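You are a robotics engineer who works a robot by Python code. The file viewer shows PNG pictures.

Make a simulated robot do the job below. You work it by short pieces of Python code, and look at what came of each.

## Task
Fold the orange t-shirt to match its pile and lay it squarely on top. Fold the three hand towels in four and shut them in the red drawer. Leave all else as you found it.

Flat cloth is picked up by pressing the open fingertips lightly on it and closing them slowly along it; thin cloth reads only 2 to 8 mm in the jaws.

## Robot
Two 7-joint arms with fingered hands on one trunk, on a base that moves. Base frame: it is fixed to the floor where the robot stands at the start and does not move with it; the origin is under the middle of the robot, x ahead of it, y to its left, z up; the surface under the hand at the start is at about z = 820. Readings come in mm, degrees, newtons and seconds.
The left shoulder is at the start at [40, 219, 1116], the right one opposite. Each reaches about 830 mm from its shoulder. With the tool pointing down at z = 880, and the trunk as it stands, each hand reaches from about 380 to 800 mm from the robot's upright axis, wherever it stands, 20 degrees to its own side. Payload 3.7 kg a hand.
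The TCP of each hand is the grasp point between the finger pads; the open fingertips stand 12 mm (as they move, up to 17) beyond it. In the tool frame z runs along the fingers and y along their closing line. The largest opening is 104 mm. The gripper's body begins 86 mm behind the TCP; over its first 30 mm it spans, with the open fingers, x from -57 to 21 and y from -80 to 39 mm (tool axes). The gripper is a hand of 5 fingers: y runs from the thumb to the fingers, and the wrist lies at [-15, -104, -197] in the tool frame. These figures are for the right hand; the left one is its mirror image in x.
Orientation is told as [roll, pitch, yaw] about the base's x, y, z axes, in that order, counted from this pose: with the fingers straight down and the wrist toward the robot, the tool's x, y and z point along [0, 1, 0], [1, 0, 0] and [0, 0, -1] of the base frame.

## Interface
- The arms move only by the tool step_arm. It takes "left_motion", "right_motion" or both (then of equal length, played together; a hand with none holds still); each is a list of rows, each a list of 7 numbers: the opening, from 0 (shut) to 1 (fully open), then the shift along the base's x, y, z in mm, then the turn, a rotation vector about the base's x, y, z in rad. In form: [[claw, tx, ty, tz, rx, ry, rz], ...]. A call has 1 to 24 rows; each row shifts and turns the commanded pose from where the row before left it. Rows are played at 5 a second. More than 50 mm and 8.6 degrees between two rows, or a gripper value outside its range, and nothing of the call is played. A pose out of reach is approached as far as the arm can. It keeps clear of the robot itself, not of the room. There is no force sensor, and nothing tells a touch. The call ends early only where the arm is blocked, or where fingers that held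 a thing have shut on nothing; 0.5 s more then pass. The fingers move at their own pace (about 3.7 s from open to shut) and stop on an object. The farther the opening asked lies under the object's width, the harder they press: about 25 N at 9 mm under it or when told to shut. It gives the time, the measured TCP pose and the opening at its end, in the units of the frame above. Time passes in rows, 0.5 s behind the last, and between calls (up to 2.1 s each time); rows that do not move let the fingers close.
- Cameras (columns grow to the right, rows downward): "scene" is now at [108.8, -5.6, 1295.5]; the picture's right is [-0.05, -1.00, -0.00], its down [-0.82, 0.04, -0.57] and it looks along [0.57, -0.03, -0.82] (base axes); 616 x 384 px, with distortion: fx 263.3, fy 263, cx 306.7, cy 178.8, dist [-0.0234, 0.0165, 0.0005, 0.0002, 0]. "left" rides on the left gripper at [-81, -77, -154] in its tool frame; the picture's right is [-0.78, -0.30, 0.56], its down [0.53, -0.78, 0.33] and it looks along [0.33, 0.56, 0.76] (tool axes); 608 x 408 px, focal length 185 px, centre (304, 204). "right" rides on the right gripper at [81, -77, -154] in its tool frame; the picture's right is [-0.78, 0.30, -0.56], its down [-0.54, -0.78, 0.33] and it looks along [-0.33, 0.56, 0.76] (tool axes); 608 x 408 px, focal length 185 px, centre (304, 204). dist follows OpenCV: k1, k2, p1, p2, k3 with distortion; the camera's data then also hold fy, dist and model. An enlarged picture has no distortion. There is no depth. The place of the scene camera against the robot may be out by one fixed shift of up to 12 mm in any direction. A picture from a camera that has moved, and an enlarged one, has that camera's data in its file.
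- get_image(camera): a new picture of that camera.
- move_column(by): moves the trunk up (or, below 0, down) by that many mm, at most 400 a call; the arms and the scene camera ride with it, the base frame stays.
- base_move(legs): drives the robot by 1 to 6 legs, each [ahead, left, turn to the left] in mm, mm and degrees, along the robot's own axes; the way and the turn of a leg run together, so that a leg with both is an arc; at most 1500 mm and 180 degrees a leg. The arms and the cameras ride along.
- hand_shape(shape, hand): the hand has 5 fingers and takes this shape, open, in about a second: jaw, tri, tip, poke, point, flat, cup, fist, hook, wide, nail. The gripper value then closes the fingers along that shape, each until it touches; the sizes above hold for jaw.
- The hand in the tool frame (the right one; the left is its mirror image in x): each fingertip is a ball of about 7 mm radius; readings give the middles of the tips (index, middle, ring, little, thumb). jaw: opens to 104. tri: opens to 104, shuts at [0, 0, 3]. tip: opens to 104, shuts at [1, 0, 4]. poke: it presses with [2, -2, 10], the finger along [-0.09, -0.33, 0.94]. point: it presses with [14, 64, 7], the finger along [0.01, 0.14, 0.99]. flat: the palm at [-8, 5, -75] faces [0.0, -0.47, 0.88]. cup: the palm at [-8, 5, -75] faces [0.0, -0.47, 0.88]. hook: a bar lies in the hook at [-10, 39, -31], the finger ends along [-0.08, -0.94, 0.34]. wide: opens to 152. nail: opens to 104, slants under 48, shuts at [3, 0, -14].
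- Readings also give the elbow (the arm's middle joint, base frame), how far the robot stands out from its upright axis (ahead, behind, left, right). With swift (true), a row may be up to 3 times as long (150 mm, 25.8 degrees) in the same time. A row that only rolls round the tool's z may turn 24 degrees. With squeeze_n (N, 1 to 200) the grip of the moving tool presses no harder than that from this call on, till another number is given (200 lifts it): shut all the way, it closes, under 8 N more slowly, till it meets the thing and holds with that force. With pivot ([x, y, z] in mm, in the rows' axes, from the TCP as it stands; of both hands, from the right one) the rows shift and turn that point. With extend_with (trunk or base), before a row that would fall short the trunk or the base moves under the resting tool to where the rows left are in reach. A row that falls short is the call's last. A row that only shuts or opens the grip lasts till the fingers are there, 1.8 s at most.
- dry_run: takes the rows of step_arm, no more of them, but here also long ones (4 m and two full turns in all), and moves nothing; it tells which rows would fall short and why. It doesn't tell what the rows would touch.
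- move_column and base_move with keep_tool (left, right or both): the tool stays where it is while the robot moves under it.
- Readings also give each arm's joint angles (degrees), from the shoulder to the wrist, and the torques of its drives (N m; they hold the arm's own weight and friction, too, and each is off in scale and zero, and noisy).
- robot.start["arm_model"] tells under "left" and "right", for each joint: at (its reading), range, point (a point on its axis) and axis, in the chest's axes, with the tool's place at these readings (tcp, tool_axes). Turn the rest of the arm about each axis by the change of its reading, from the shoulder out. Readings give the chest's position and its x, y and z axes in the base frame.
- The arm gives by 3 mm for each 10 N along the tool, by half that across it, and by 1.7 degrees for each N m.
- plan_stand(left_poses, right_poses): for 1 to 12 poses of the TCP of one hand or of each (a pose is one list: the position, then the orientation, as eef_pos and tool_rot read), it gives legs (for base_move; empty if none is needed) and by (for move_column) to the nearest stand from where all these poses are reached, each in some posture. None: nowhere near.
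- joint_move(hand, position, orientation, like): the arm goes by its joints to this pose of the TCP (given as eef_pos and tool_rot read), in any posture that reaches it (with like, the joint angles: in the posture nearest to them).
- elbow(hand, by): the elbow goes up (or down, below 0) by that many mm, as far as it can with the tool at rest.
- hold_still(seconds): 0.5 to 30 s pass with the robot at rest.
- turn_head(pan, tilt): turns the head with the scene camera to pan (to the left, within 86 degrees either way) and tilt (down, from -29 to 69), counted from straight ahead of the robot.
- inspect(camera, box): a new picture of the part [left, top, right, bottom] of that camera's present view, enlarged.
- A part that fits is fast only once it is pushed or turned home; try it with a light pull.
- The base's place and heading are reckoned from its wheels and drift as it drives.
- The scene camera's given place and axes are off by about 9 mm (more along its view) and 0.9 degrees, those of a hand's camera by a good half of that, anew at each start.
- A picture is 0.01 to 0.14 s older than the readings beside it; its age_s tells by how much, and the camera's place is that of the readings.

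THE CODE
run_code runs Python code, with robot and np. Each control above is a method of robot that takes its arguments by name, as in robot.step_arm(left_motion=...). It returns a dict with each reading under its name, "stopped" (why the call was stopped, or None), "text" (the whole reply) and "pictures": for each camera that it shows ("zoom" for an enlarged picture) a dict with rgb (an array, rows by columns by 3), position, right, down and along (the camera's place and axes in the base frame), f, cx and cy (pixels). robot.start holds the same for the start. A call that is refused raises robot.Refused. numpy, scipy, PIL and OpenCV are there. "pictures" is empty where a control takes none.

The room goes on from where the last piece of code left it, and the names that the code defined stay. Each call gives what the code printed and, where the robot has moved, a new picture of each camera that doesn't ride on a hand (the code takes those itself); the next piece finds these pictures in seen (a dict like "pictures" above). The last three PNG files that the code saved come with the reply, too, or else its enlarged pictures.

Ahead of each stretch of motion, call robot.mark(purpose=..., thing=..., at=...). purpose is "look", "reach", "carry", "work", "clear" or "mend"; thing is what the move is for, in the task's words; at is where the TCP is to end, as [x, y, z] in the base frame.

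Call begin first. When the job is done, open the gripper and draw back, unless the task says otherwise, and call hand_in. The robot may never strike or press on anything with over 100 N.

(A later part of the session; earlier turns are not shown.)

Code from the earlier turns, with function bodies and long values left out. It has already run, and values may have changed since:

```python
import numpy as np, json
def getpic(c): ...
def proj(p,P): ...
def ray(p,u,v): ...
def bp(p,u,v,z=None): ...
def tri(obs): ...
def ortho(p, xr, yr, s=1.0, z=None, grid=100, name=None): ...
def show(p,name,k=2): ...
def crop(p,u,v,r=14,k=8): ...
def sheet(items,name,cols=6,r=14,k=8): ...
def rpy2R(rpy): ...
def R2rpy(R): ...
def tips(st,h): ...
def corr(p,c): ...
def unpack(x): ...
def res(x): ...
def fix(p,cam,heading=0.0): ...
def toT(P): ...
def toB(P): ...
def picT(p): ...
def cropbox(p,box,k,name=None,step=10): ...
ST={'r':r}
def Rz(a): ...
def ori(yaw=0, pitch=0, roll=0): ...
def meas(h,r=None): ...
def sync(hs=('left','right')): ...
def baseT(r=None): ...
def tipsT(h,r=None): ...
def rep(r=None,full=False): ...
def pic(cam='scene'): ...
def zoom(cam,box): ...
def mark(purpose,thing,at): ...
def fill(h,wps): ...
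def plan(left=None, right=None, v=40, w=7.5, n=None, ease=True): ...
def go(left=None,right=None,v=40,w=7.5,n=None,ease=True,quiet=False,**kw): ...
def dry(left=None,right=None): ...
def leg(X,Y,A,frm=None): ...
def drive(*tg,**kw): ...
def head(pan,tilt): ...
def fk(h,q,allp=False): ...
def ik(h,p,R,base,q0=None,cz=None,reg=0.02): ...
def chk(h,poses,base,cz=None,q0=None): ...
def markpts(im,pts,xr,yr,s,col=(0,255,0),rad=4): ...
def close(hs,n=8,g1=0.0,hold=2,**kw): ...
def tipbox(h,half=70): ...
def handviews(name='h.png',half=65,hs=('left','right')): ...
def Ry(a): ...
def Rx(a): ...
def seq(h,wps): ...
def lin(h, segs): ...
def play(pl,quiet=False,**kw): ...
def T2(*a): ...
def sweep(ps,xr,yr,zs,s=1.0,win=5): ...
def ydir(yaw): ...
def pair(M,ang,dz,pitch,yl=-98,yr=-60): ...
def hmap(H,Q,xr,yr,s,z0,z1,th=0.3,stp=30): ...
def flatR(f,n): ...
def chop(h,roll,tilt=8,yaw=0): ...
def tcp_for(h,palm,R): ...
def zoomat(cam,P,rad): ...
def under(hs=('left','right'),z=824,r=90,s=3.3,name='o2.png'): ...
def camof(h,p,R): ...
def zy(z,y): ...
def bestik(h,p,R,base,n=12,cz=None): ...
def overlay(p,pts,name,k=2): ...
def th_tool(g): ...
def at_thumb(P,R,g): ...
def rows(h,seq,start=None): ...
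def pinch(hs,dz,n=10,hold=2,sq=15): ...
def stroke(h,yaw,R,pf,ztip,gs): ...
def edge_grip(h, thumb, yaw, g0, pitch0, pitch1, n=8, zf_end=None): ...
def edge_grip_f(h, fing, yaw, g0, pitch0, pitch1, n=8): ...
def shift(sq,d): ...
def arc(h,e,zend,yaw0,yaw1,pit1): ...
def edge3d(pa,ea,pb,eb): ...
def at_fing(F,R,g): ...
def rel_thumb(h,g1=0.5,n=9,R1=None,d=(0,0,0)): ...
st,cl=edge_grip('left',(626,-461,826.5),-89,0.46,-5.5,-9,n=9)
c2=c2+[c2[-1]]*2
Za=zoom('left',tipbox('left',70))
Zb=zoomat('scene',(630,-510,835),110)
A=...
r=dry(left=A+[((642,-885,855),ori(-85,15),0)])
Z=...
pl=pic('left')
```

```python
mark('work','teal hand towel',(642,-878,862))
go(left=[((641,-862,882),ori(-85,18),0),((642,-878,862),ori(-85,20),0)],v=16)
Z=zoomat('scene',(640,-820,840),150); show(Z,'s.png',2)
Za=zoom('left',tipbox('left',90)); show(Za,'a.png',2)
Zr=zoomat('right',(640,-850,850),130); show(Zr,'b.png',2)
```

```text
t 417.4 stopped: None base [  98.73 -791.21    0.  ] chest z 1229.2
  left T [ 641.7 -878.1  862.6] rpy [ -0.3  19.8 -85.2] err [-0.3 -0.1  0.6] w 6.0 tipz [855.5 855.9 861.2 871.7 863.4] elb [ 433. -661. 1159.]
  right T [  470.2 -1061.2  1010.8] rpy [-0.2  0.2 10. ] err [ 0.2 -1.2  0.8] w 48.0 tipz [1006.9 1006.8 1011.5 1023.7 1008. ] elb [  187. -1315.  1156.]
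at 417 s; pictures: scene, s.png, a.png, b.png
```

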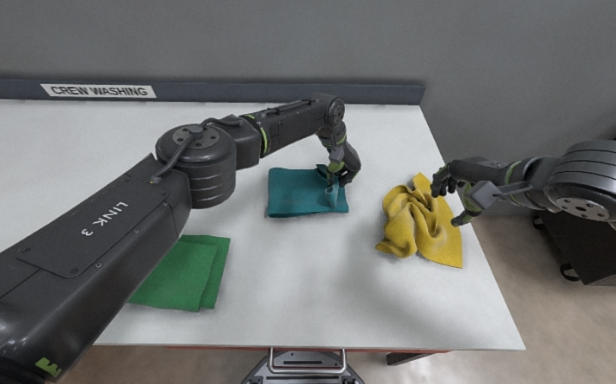

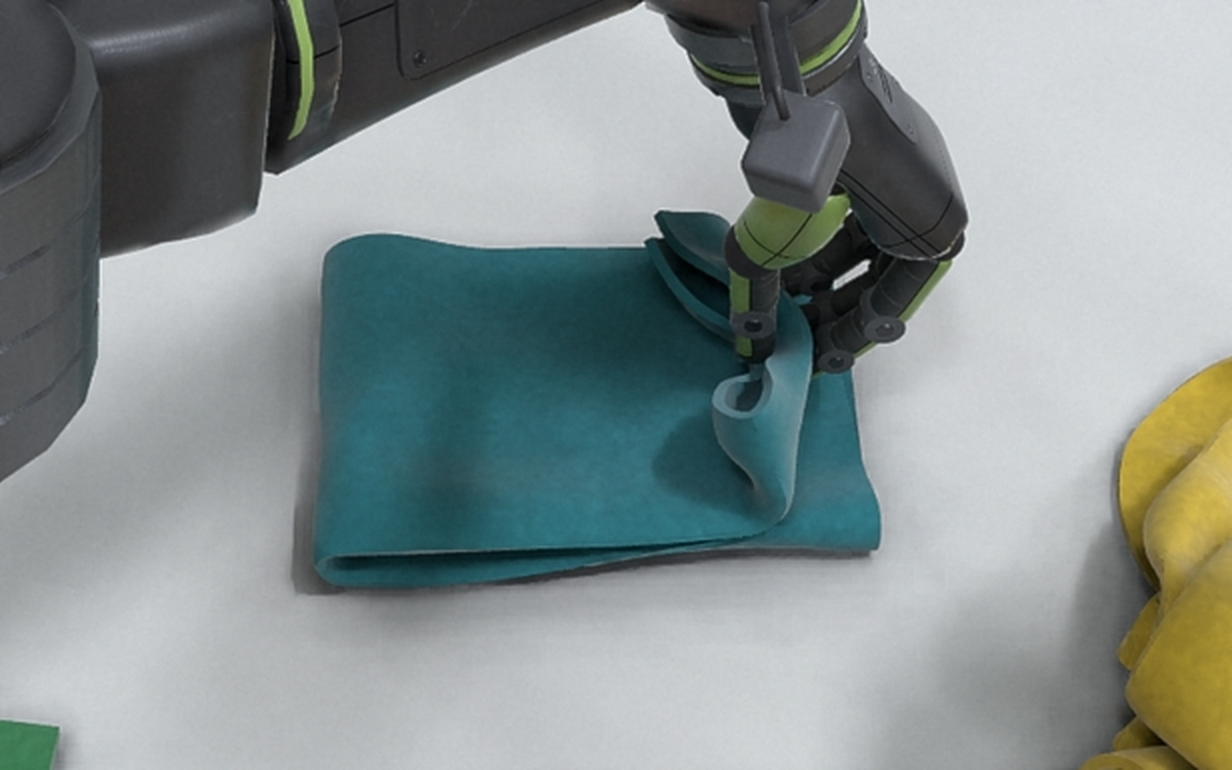

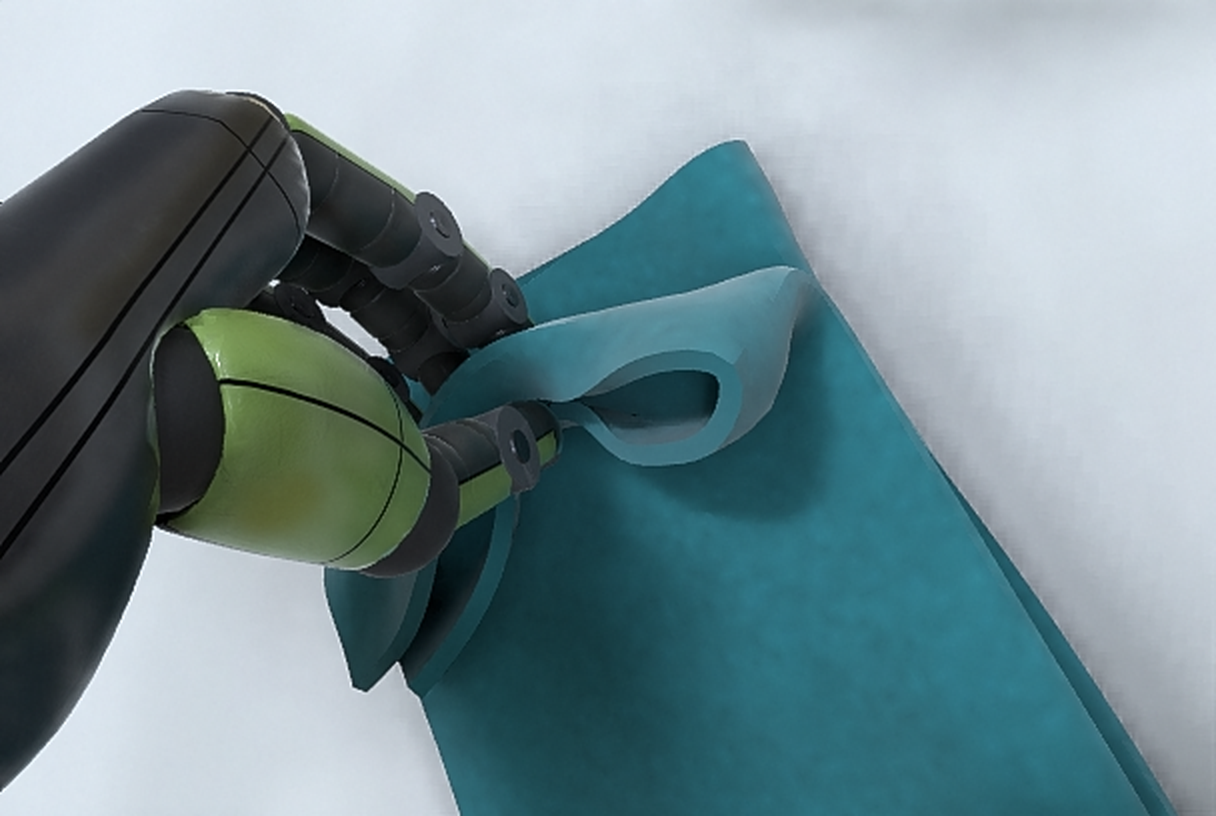

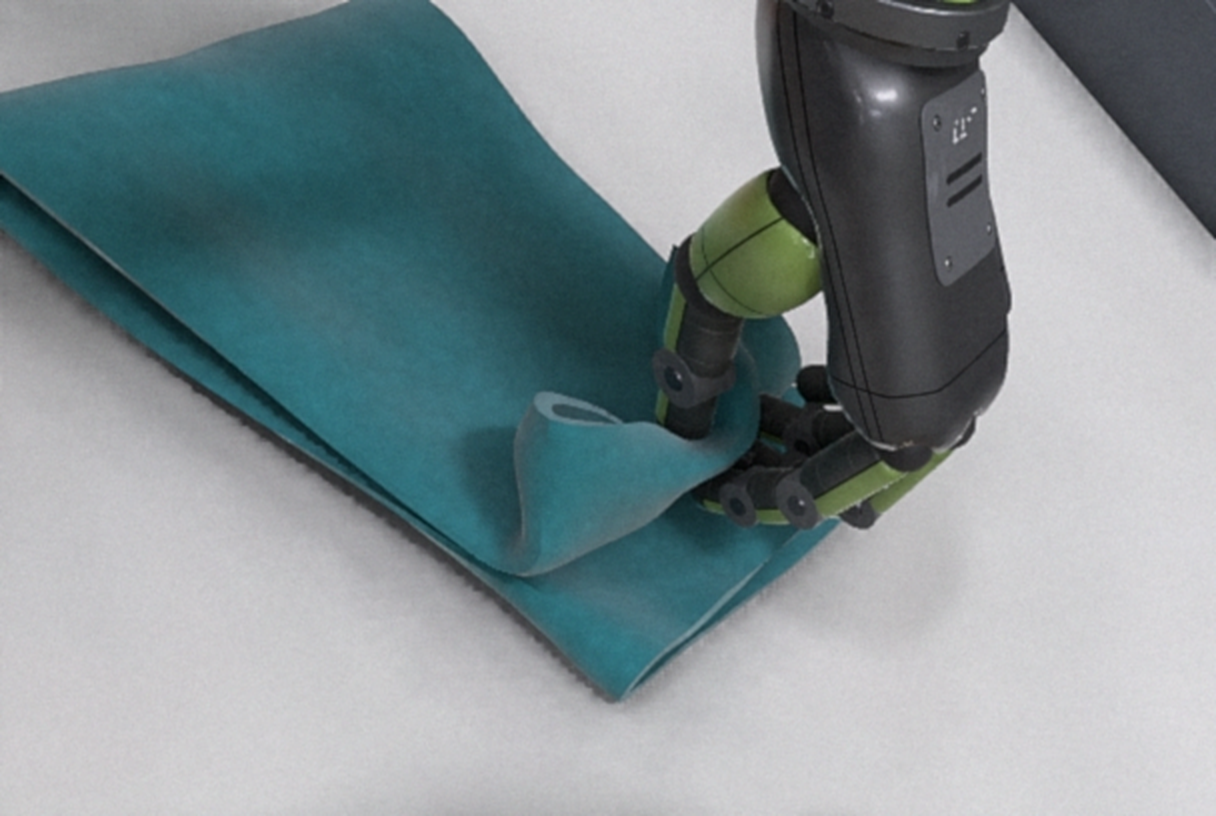

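```python
rl=rel_thumb('left',0.55,10,ori(-85,-3),(0,-4,-9))
p1=rl[-1][0]
sw=[(p1+np.array([0.08,-1,0])*d_,ori(-85,-3),0.55) for d_ in (10,22,34,44)]
r=dry(left=[rl[-1],sw[-1]])
if r['text'].startswith('every row'):
    mark('clear','teal hand towel',sw[-1][0])
    play({'left':rl+sw})
    Z=zoomat('scene',(640,-820,840),150); show(Z,'s.png',2)
    Za=zoom('left',tipbox('left',120)); show(Za,'a.png',2)
    Zr=zoomat('right',(640,-850,850),130); show(Zr,'b.png',2)
```

```text
every row is in reach
left fingertips at the last pose, as now bent (base frame): [[893.0, -736.0, 856.0], [909.0, -727.0, 856.0], [921.0, -717.0, 860.0], [937.0, -712.0, 872.0], [891.0, -718.0, 857.0]]
t 421.4 stopped: None base [  98.73 -791.21    0.  ] chest z 1229.2
  left T [ 647.1 -950.1  860. ] rpy [ -0.2  -3.1 -85.1] err [-0.6  0.5  1.1] w 57.4 tipz [857.6 857.6 861.8 873.  855.8] elb [ 425. -659. 1126.]
  right T [  470.2 -1060.8  1010.7] rpy [-0.2  0.3 10. ] err [ 0.2 -0.8  0.7] w 48.0 tipz [1006.7 1006.7 1011.3 1023.6 1008. ] elb [  187. -1315.  1155.]
at 421 s; pictures: scene, s.png, a.png, b.png
```

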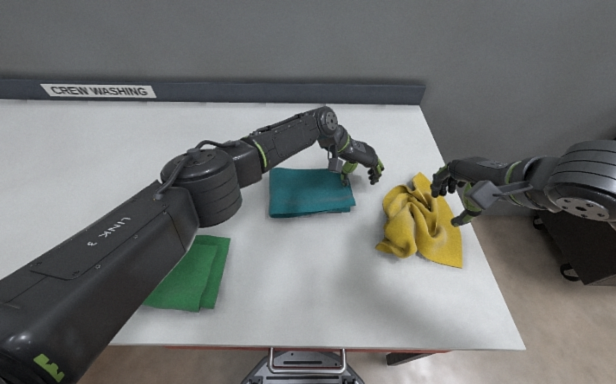

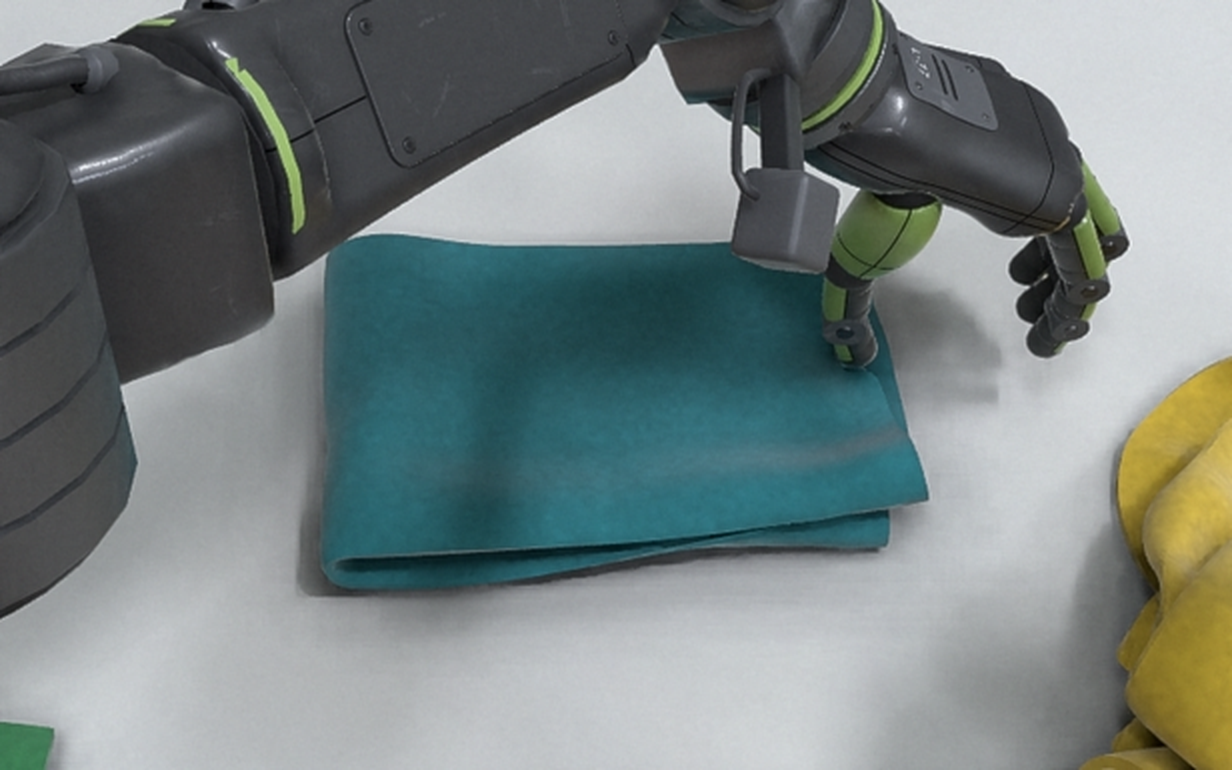

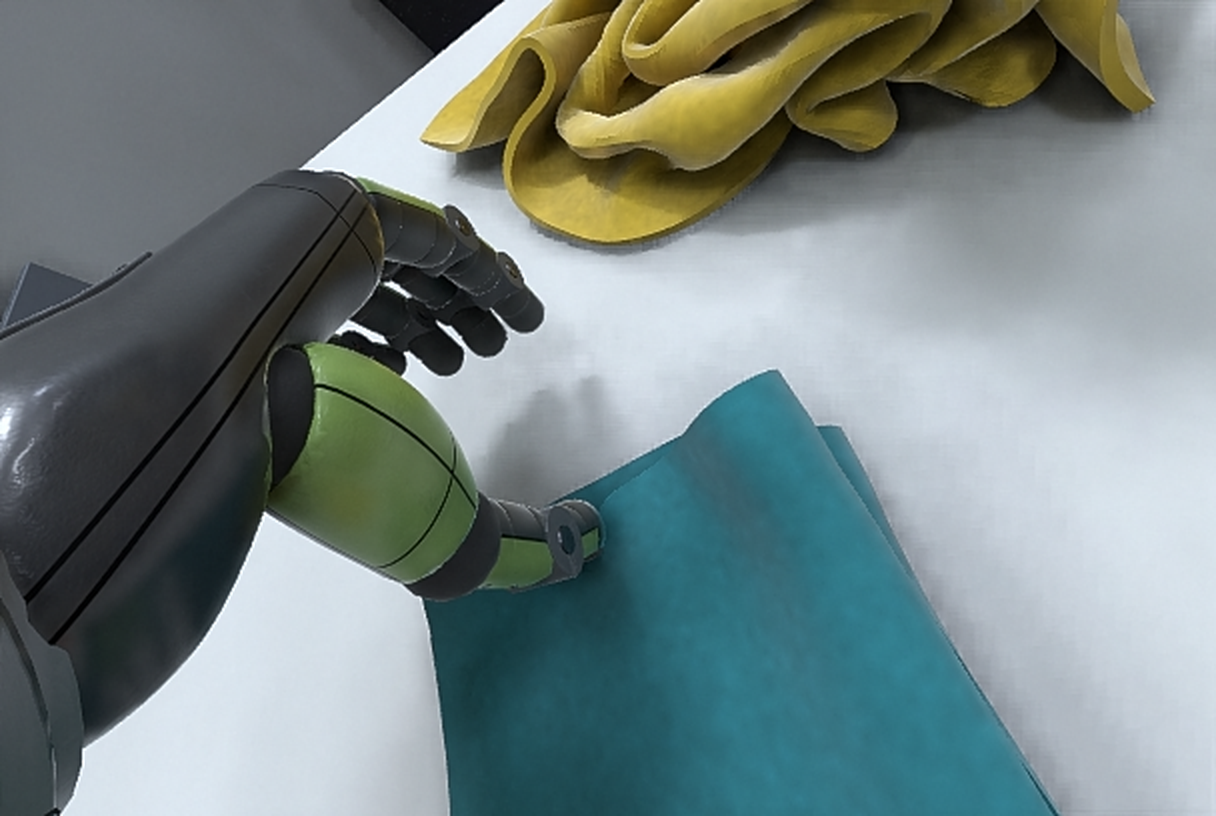

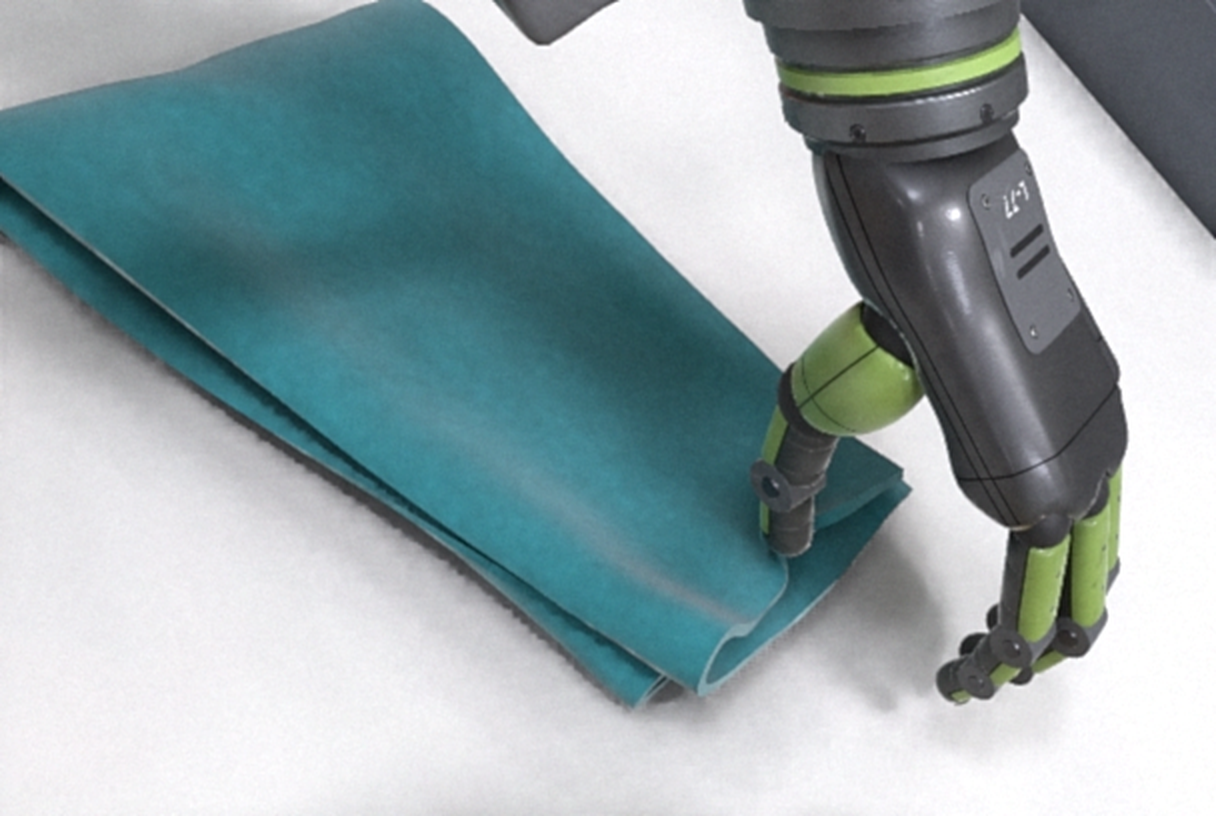

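```python
for yw in (-85,-70,-55):
    dry(left=[((645,-815,845),ori(yw,-1),0.8),((430,-775,845),ori(yw-4,-1),0.8)])
ortho(Z,(500,780),(-960,-620),3,z=838,grid=25,name='o.png')
```

```text
every row is in reach
left fingertips at the last pose, as now bent (base frame): [[640.0, -652.0, 843.0], [657.0, -648.0, 843.0], [672.0, -643.0, 847.0], [687.0, -641.0, 859.0], [624.0, -582.0, 842.0]]
every row is in reach
left fingertips at the last pose, as now bent (base frame): [[649.0, -650.0, 843.0], [664.0, -641.0, 843.0], [678.0, -633.0, 847.0], [692.0, -627.0, 859.0], [615.0, -586.0, 842.0]]
every row is in reach
left fingertips at the last pose, as now bent (base frame): [[657.0, -645.0, 843.0], [670.0, -633.0, 843.0], [680.0, -621.0, 847.0], [692.0, -612.0, 859.0], [608.0, -592.0, 842.0]]
at 421 s; pictures: scene, o.png
```

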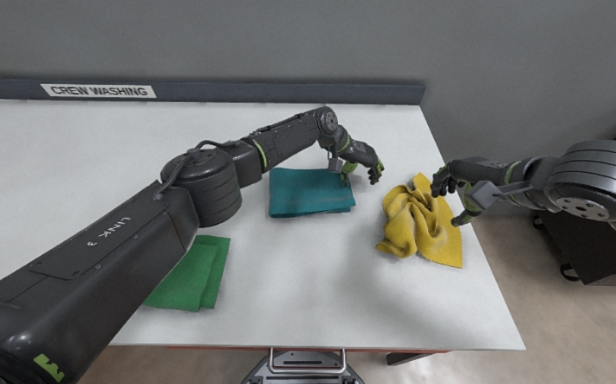

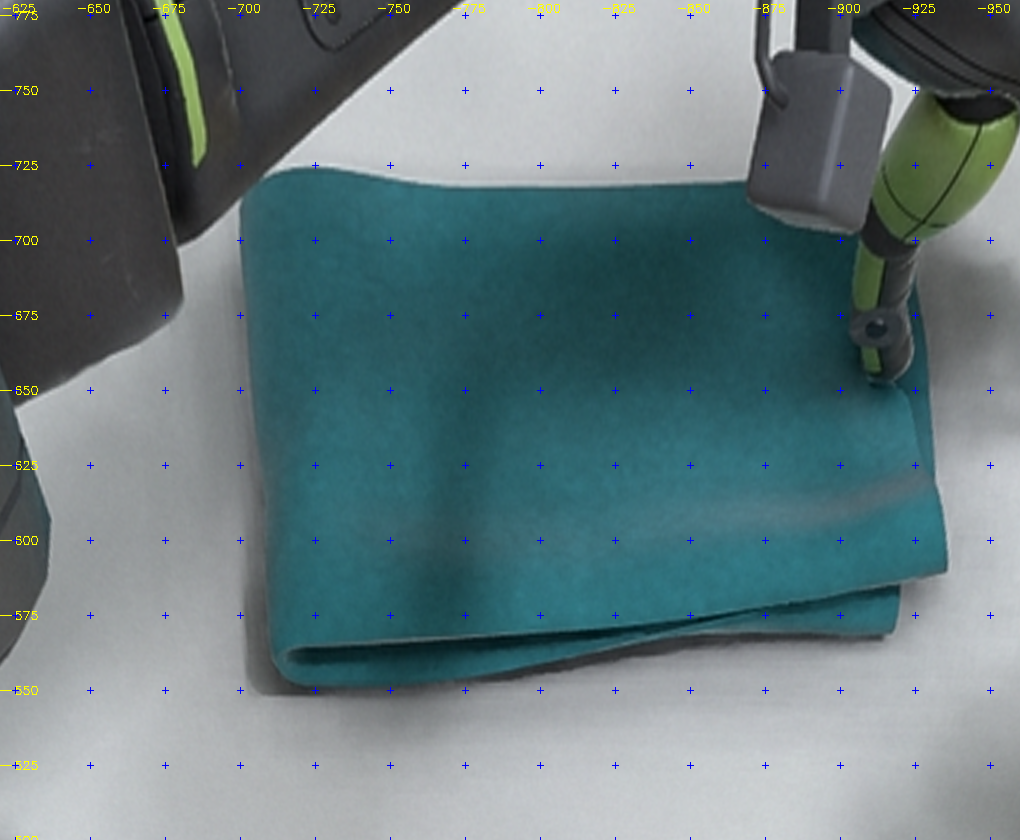

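```python
mark('reach','teal hand towel',(636,-815,843))
go(left=[((646,-940,880),ori(-85,-3),0.58),((640,-860,888),ori(-85,-2),0.75),((636,-817,866),ori(-85,-1),0.8)],v=32,quiet=True)
play({'left':lin('left',[((636,-815,850),None,None,1),((636,-815,842),None,None,2)])})
Z=zoomat('scene',(640,-820,840),150); show(Z,'s.png',2)
```

```text
t 424.5 stopped: None base [  98.73 -791.21    0.  ] chest z 1227.7
  left T [ 636.8 -813.9  844.8] rpy [ -0.4  -1.2 -84.9] err [0.8 1.1 2.8] w 83.0 tipz [841.1 842.  846.1 860.2 840.7] elb [ 429. -515. 1115.]
  right T [  470.  -1060.5  1010.8] rpy [-0.2  0.2 10. ] err [ 0.  -0.5  0.8] w 48.0 tipz [1006.9 1006.8 1011.5 1023.7 1008. ] elb [  187. -1315.  1155.]
at 424 s; pictures: scene, s.png
```

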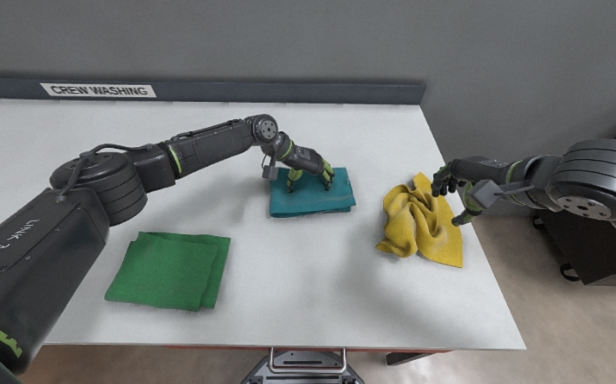

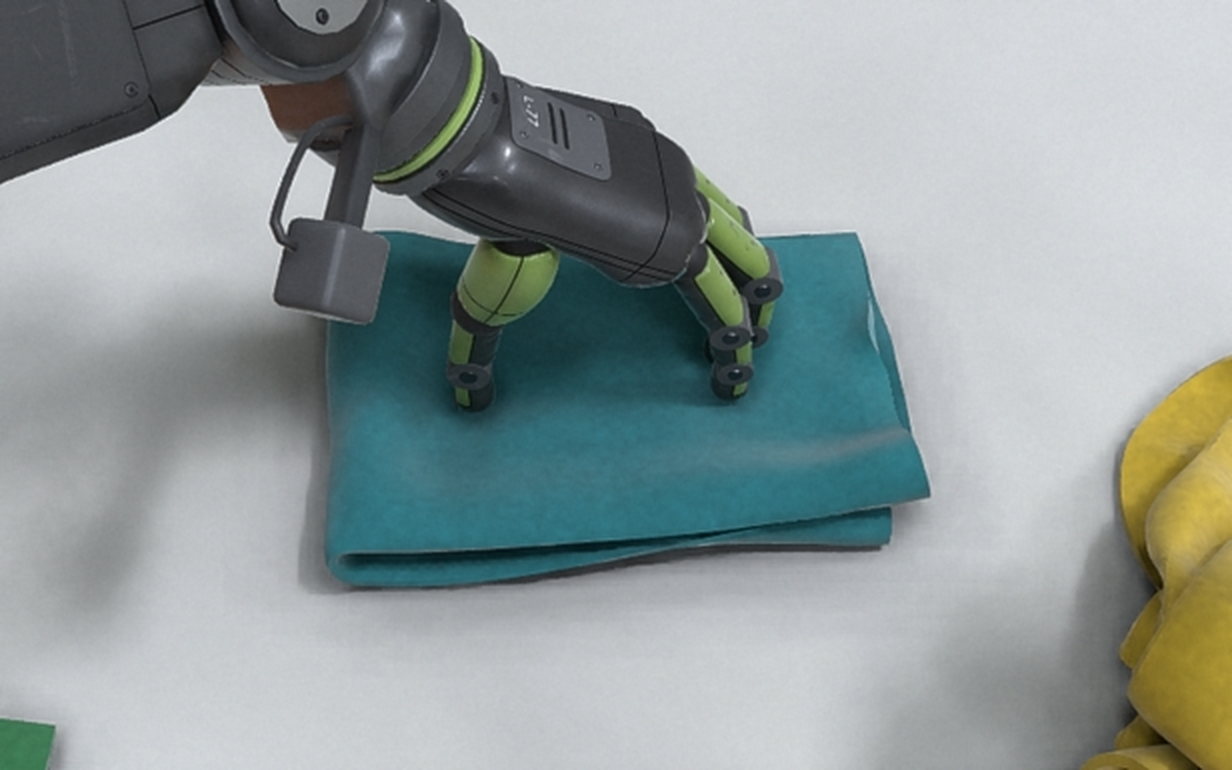

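```python
mark('carry','teal hand towel',(428,-778,843))
ok=go(left=[((428,-778,843),ori(-89,-1),0.8)],v=26)
Z=zoomat('scene',(430,-700,830),300); show(Z,'s.png',2)
```

```text
t 426.9 stopped: None base [  98.73 -791.21    0.  ] chest z 1229.0
  left T [ 429.7 -777.2  845.5] rpy [  0.   -1.3 -88.9] err [1.7 0.8 2.5] w 85.0 tipz [842.6 842.9 847.1 861.3 841.8] elb [ 382. -394. 1132.]
  right T [  470.4 -1060.5  1010.7] rpy [-0.2  0.2 10. ] err [ 0.4 -0.5  0.7] w 48.0 tipz [1006.8 1006.7 1011.4 1023.6 1007.9] elb [  187. -1315.  1156.]
at 427 s; pictures: scene, s.png
```

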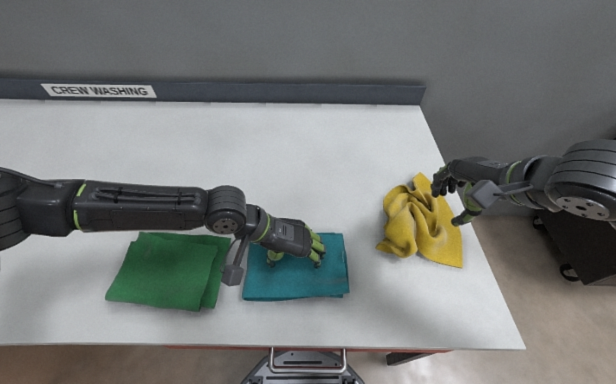

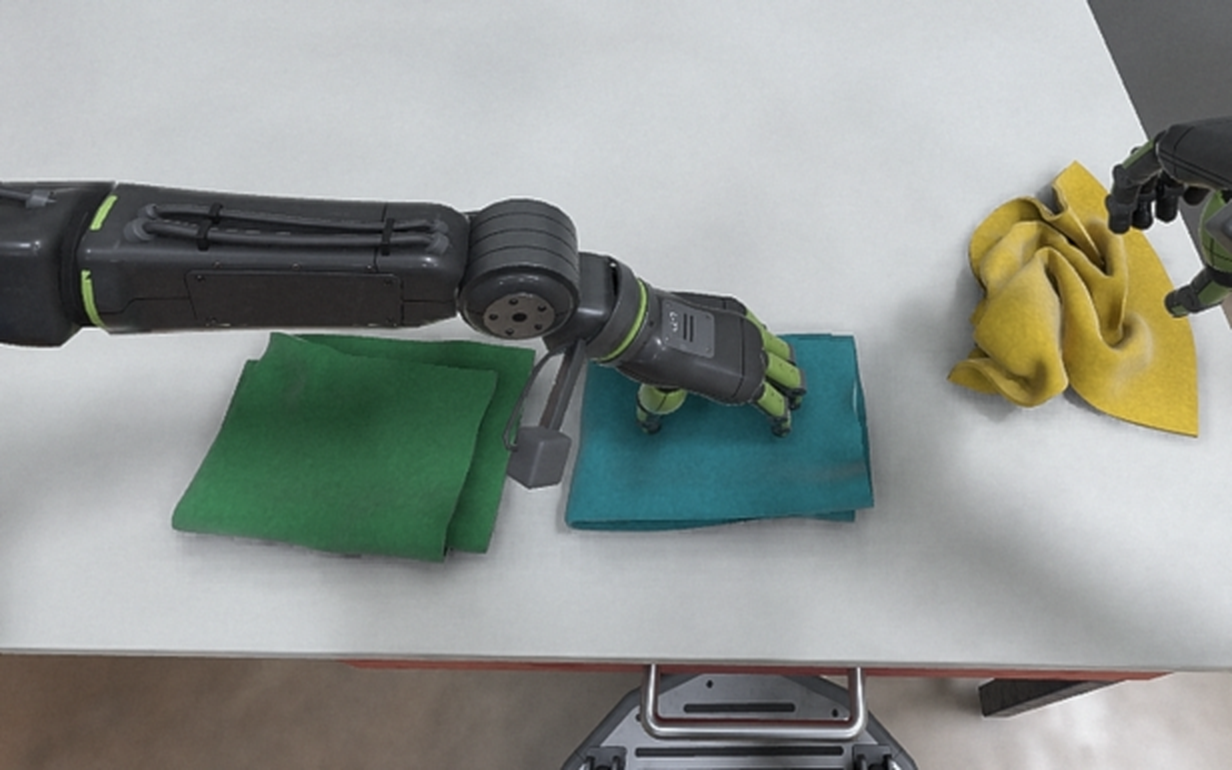

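```python
Lp=[((432,-775,885),ori(-80,-1),0.75),((455,-720,960),ori(-45,-3),0.6),((490,-640,1000),ori(-5,-5),0.45)]
r=dry(left=Lp)
if r['text'].startswith('every row'):
    mark('clear','teal hand towel',Lp[-1][0])
    go(left=Lp,v=40,w=8.2)
p=pic()
for uv in ((500,219),(530,216)): print('wall/floor',bp(p,*uv,0).round(0))
print(ST['r']['stands out'])
Ys=zoomat('scene',(570,-1080,840),170); show(Ys,'s.png',2)
Yr=zoomat('right',(570,-1090,840),200); show(Yr,'a.png',2)
Yl=zoomat('left',(570,-1080,840),170); show(Yl,'b.png',2)
```

```text
every row is in reach
left fingertips at the last pose, as now bent (base frame): [[703.0, -466.0, 1001.0], [699.0, -450.0, 1001.0], [696.0, -433.0, 1005.0], [693.0, -418.0, 1020.0], [605.0, -480.0, 993.0]]
t 429.8 stopped: None base [  98.73 -791.21    0.  ] chest z 1227.9
  left T [ 489.8 -638.9 1001.5] rpy [-0.1 -5.1 -4.8] err [-0.2  1.1  1.5] w 46.6 tipz [1000.8 1000.3 1003.6 1016.   995. ] elb [ 325. -324. 1166.]
  right T [  470.4 -1060.1  1010.8] rpy [-0.2  0.3 10. ] err [ 0.4 -0.1  0.8] w 48.0 tipz [1006.8 1006.8 1011.4 1023.7 1008.1] elb [  187. -1315.  1155.]
wall/floor [ 1051. -2030.     0.]
wall/floor [ 1073. -2233.     0.]
[460.0, 290.0, 540.0, 600.0]
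at 430 s; pictures: scene, s.png, a.png, b.png
```

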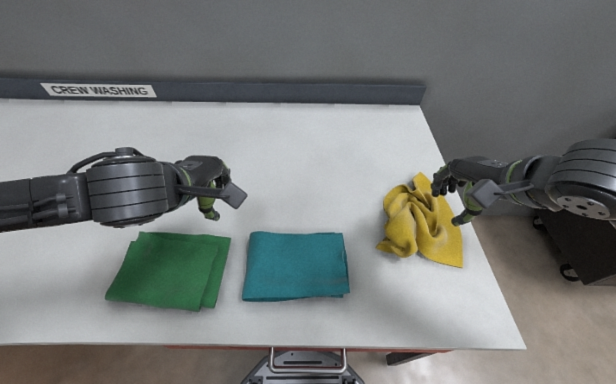

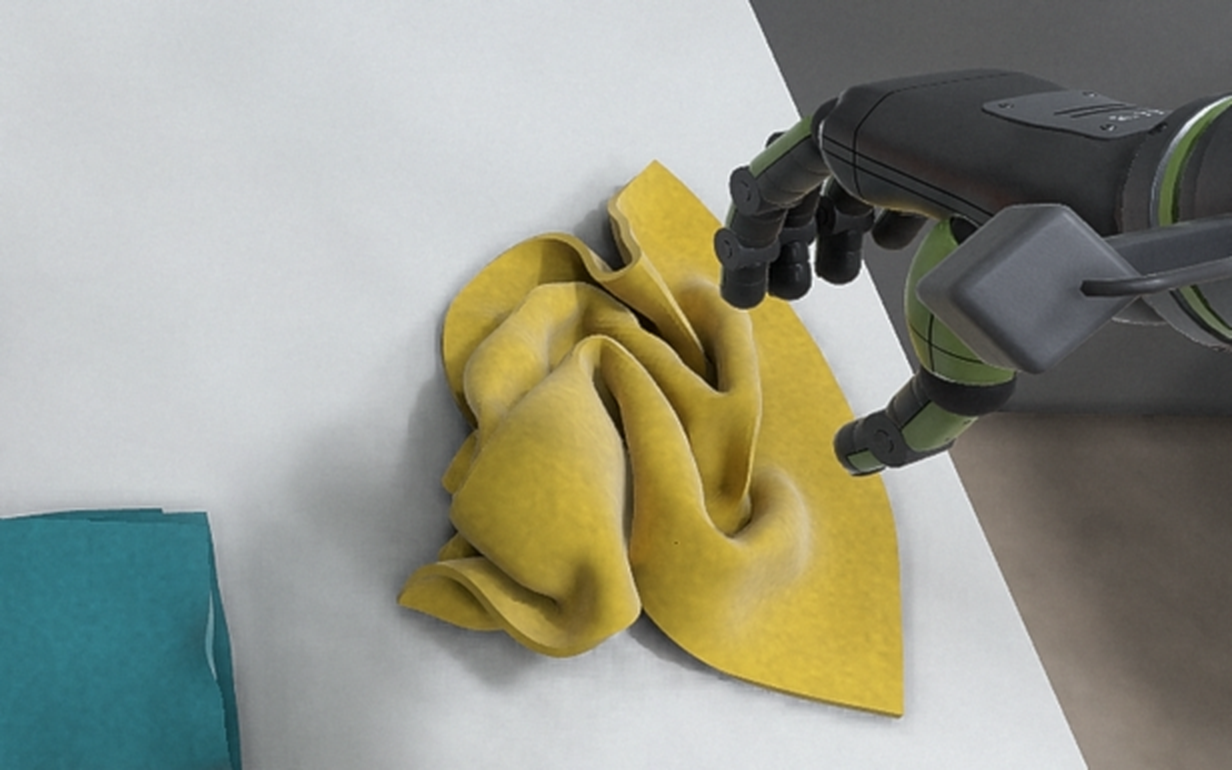

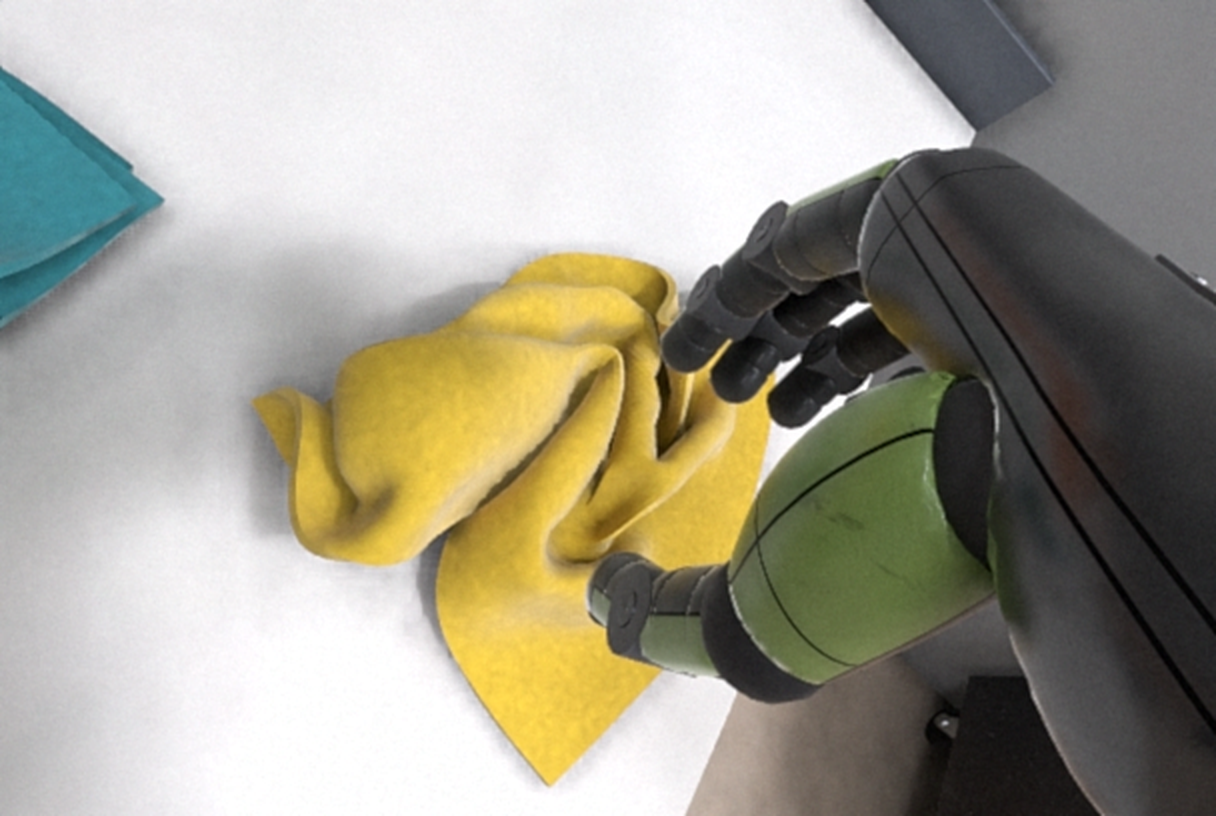

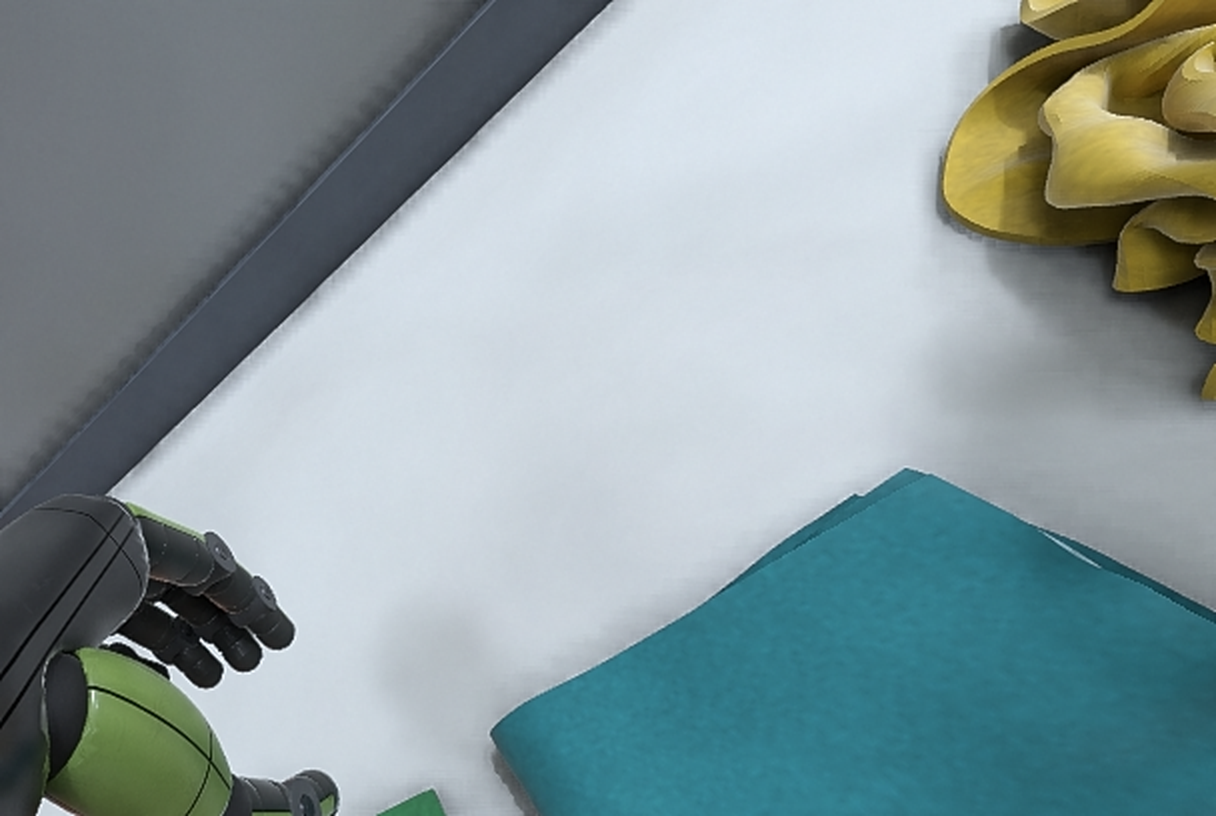

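```python
for uv in ((537,226),(568,278)): print('caster',bp(p,*uv,0).round(0))
print('corner A',T2((Ys,902,715),(Yr,552,785)),'corner C',T2((Ys,398,600),(Yr,251,399)))
hs=zoomat('scene',(270,-795,735),130); show(hs,'a.png',2); HANDLE_PICS=[hs]
mark('reach','yellow hand towel',(450,-1170,900))
drive((-30,-1120,4),(50,-1490,32),(375,-1535,60))
p=pic(); show(p,'s.png',2)
print(ST['r']['stands out'])
```

```text
caster [ 1001. -2236.     0.]
caster [  686. -2218.     0.]
corner A (array([  428., -1165.,   819.]), array([0.9, 0.9])) corner C (array([ 474., -968.,  828.]), array([0.3, 0.3]))
t 436.7 stopped: None base [  375.56 -1533.29    59.3 ] chest z 1227.9
  left T [  441.1 -1118.5  1001.5] rpy [ 0.  -5.  54.5] err [0. 0. 0.] w 46.7 tipz [1000.7 1000.3 1004.7 1016.   995.1] elb [   86. -1101.  1166.]
  right T [  794.1 -1349.6  1010.7] rpy [-0.2  0.3 69.5] err [0. 0. 0.] w 48.0 tipz [1006.7 1006.7 1011.3 1023.6 1008. ] elb [  870. -1723.  1155.]
[460.0, 290.0, 540.0, 600.0]
at 437 s; pictures: scene, a.png, s.png
```

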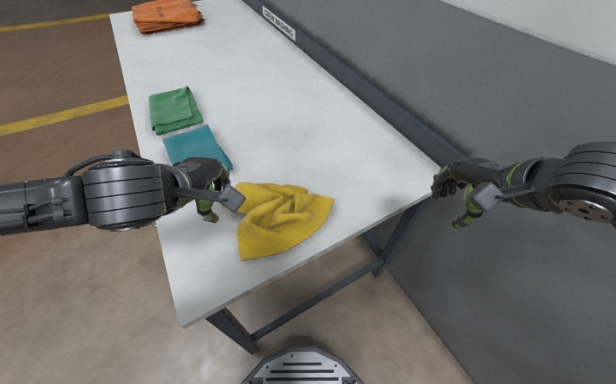

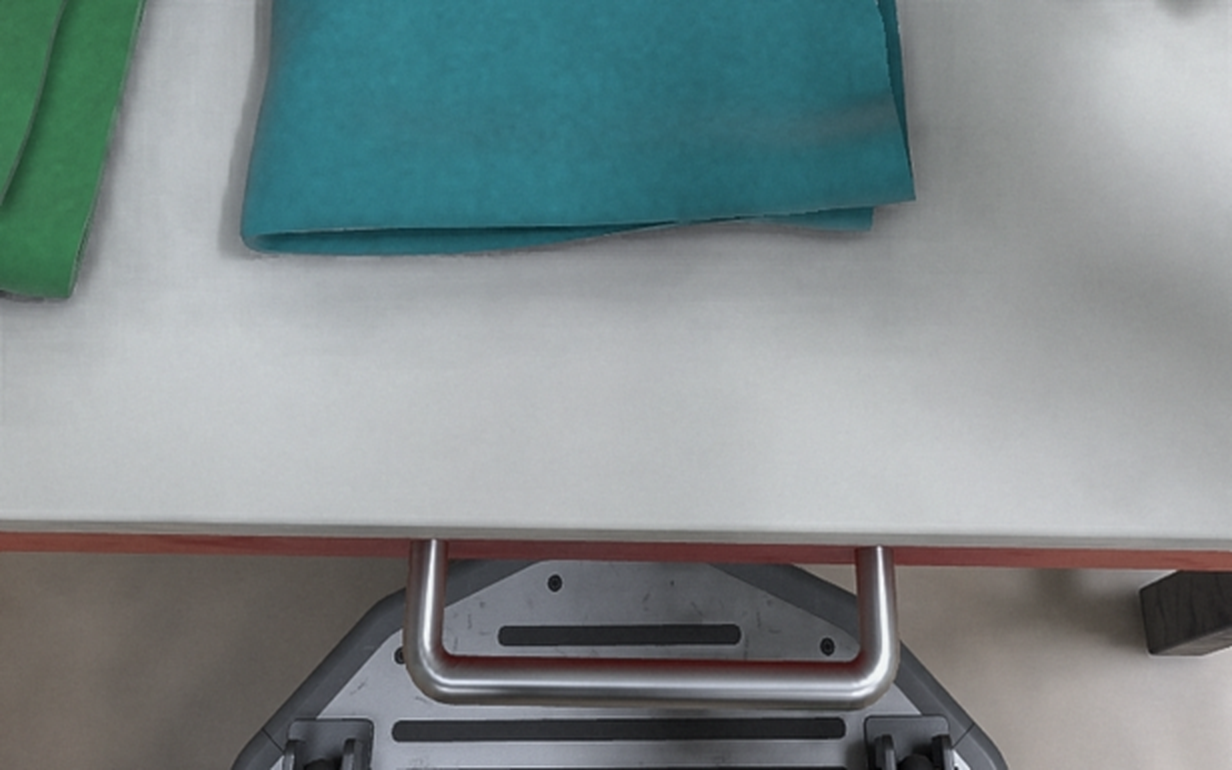

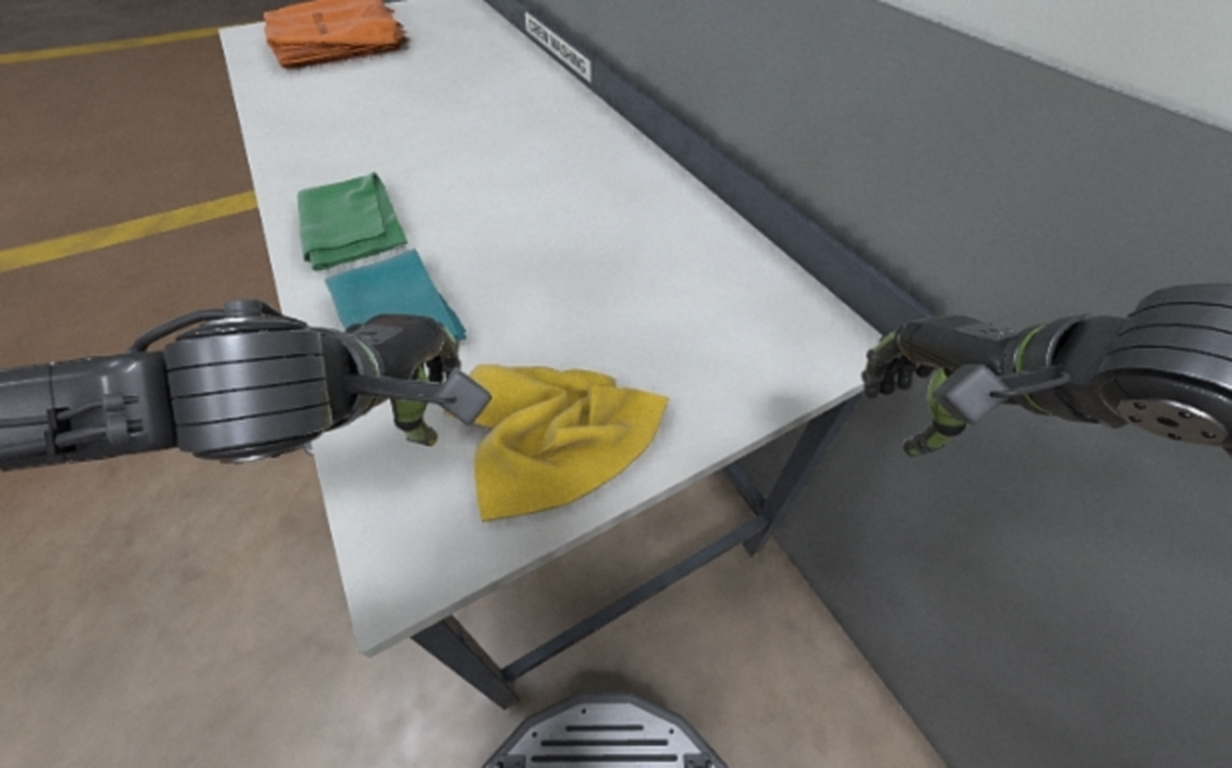

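```python
Ys2=zoomat('scene',(570,-1110,830),170); show(Ys2,'s.png',2)
ortho(Ys2,(280,800),(-1300,-880),2,z=824,grid=50,name='o.png')
Yr2=zoomat('right',(640,-1130,830),160); show(Yr2,'a.png',2)
Yl2=zoomat('left',(520,-1130,830),200)
```

```text
at 437 s; pictures: s.png, o.png, a.png
```

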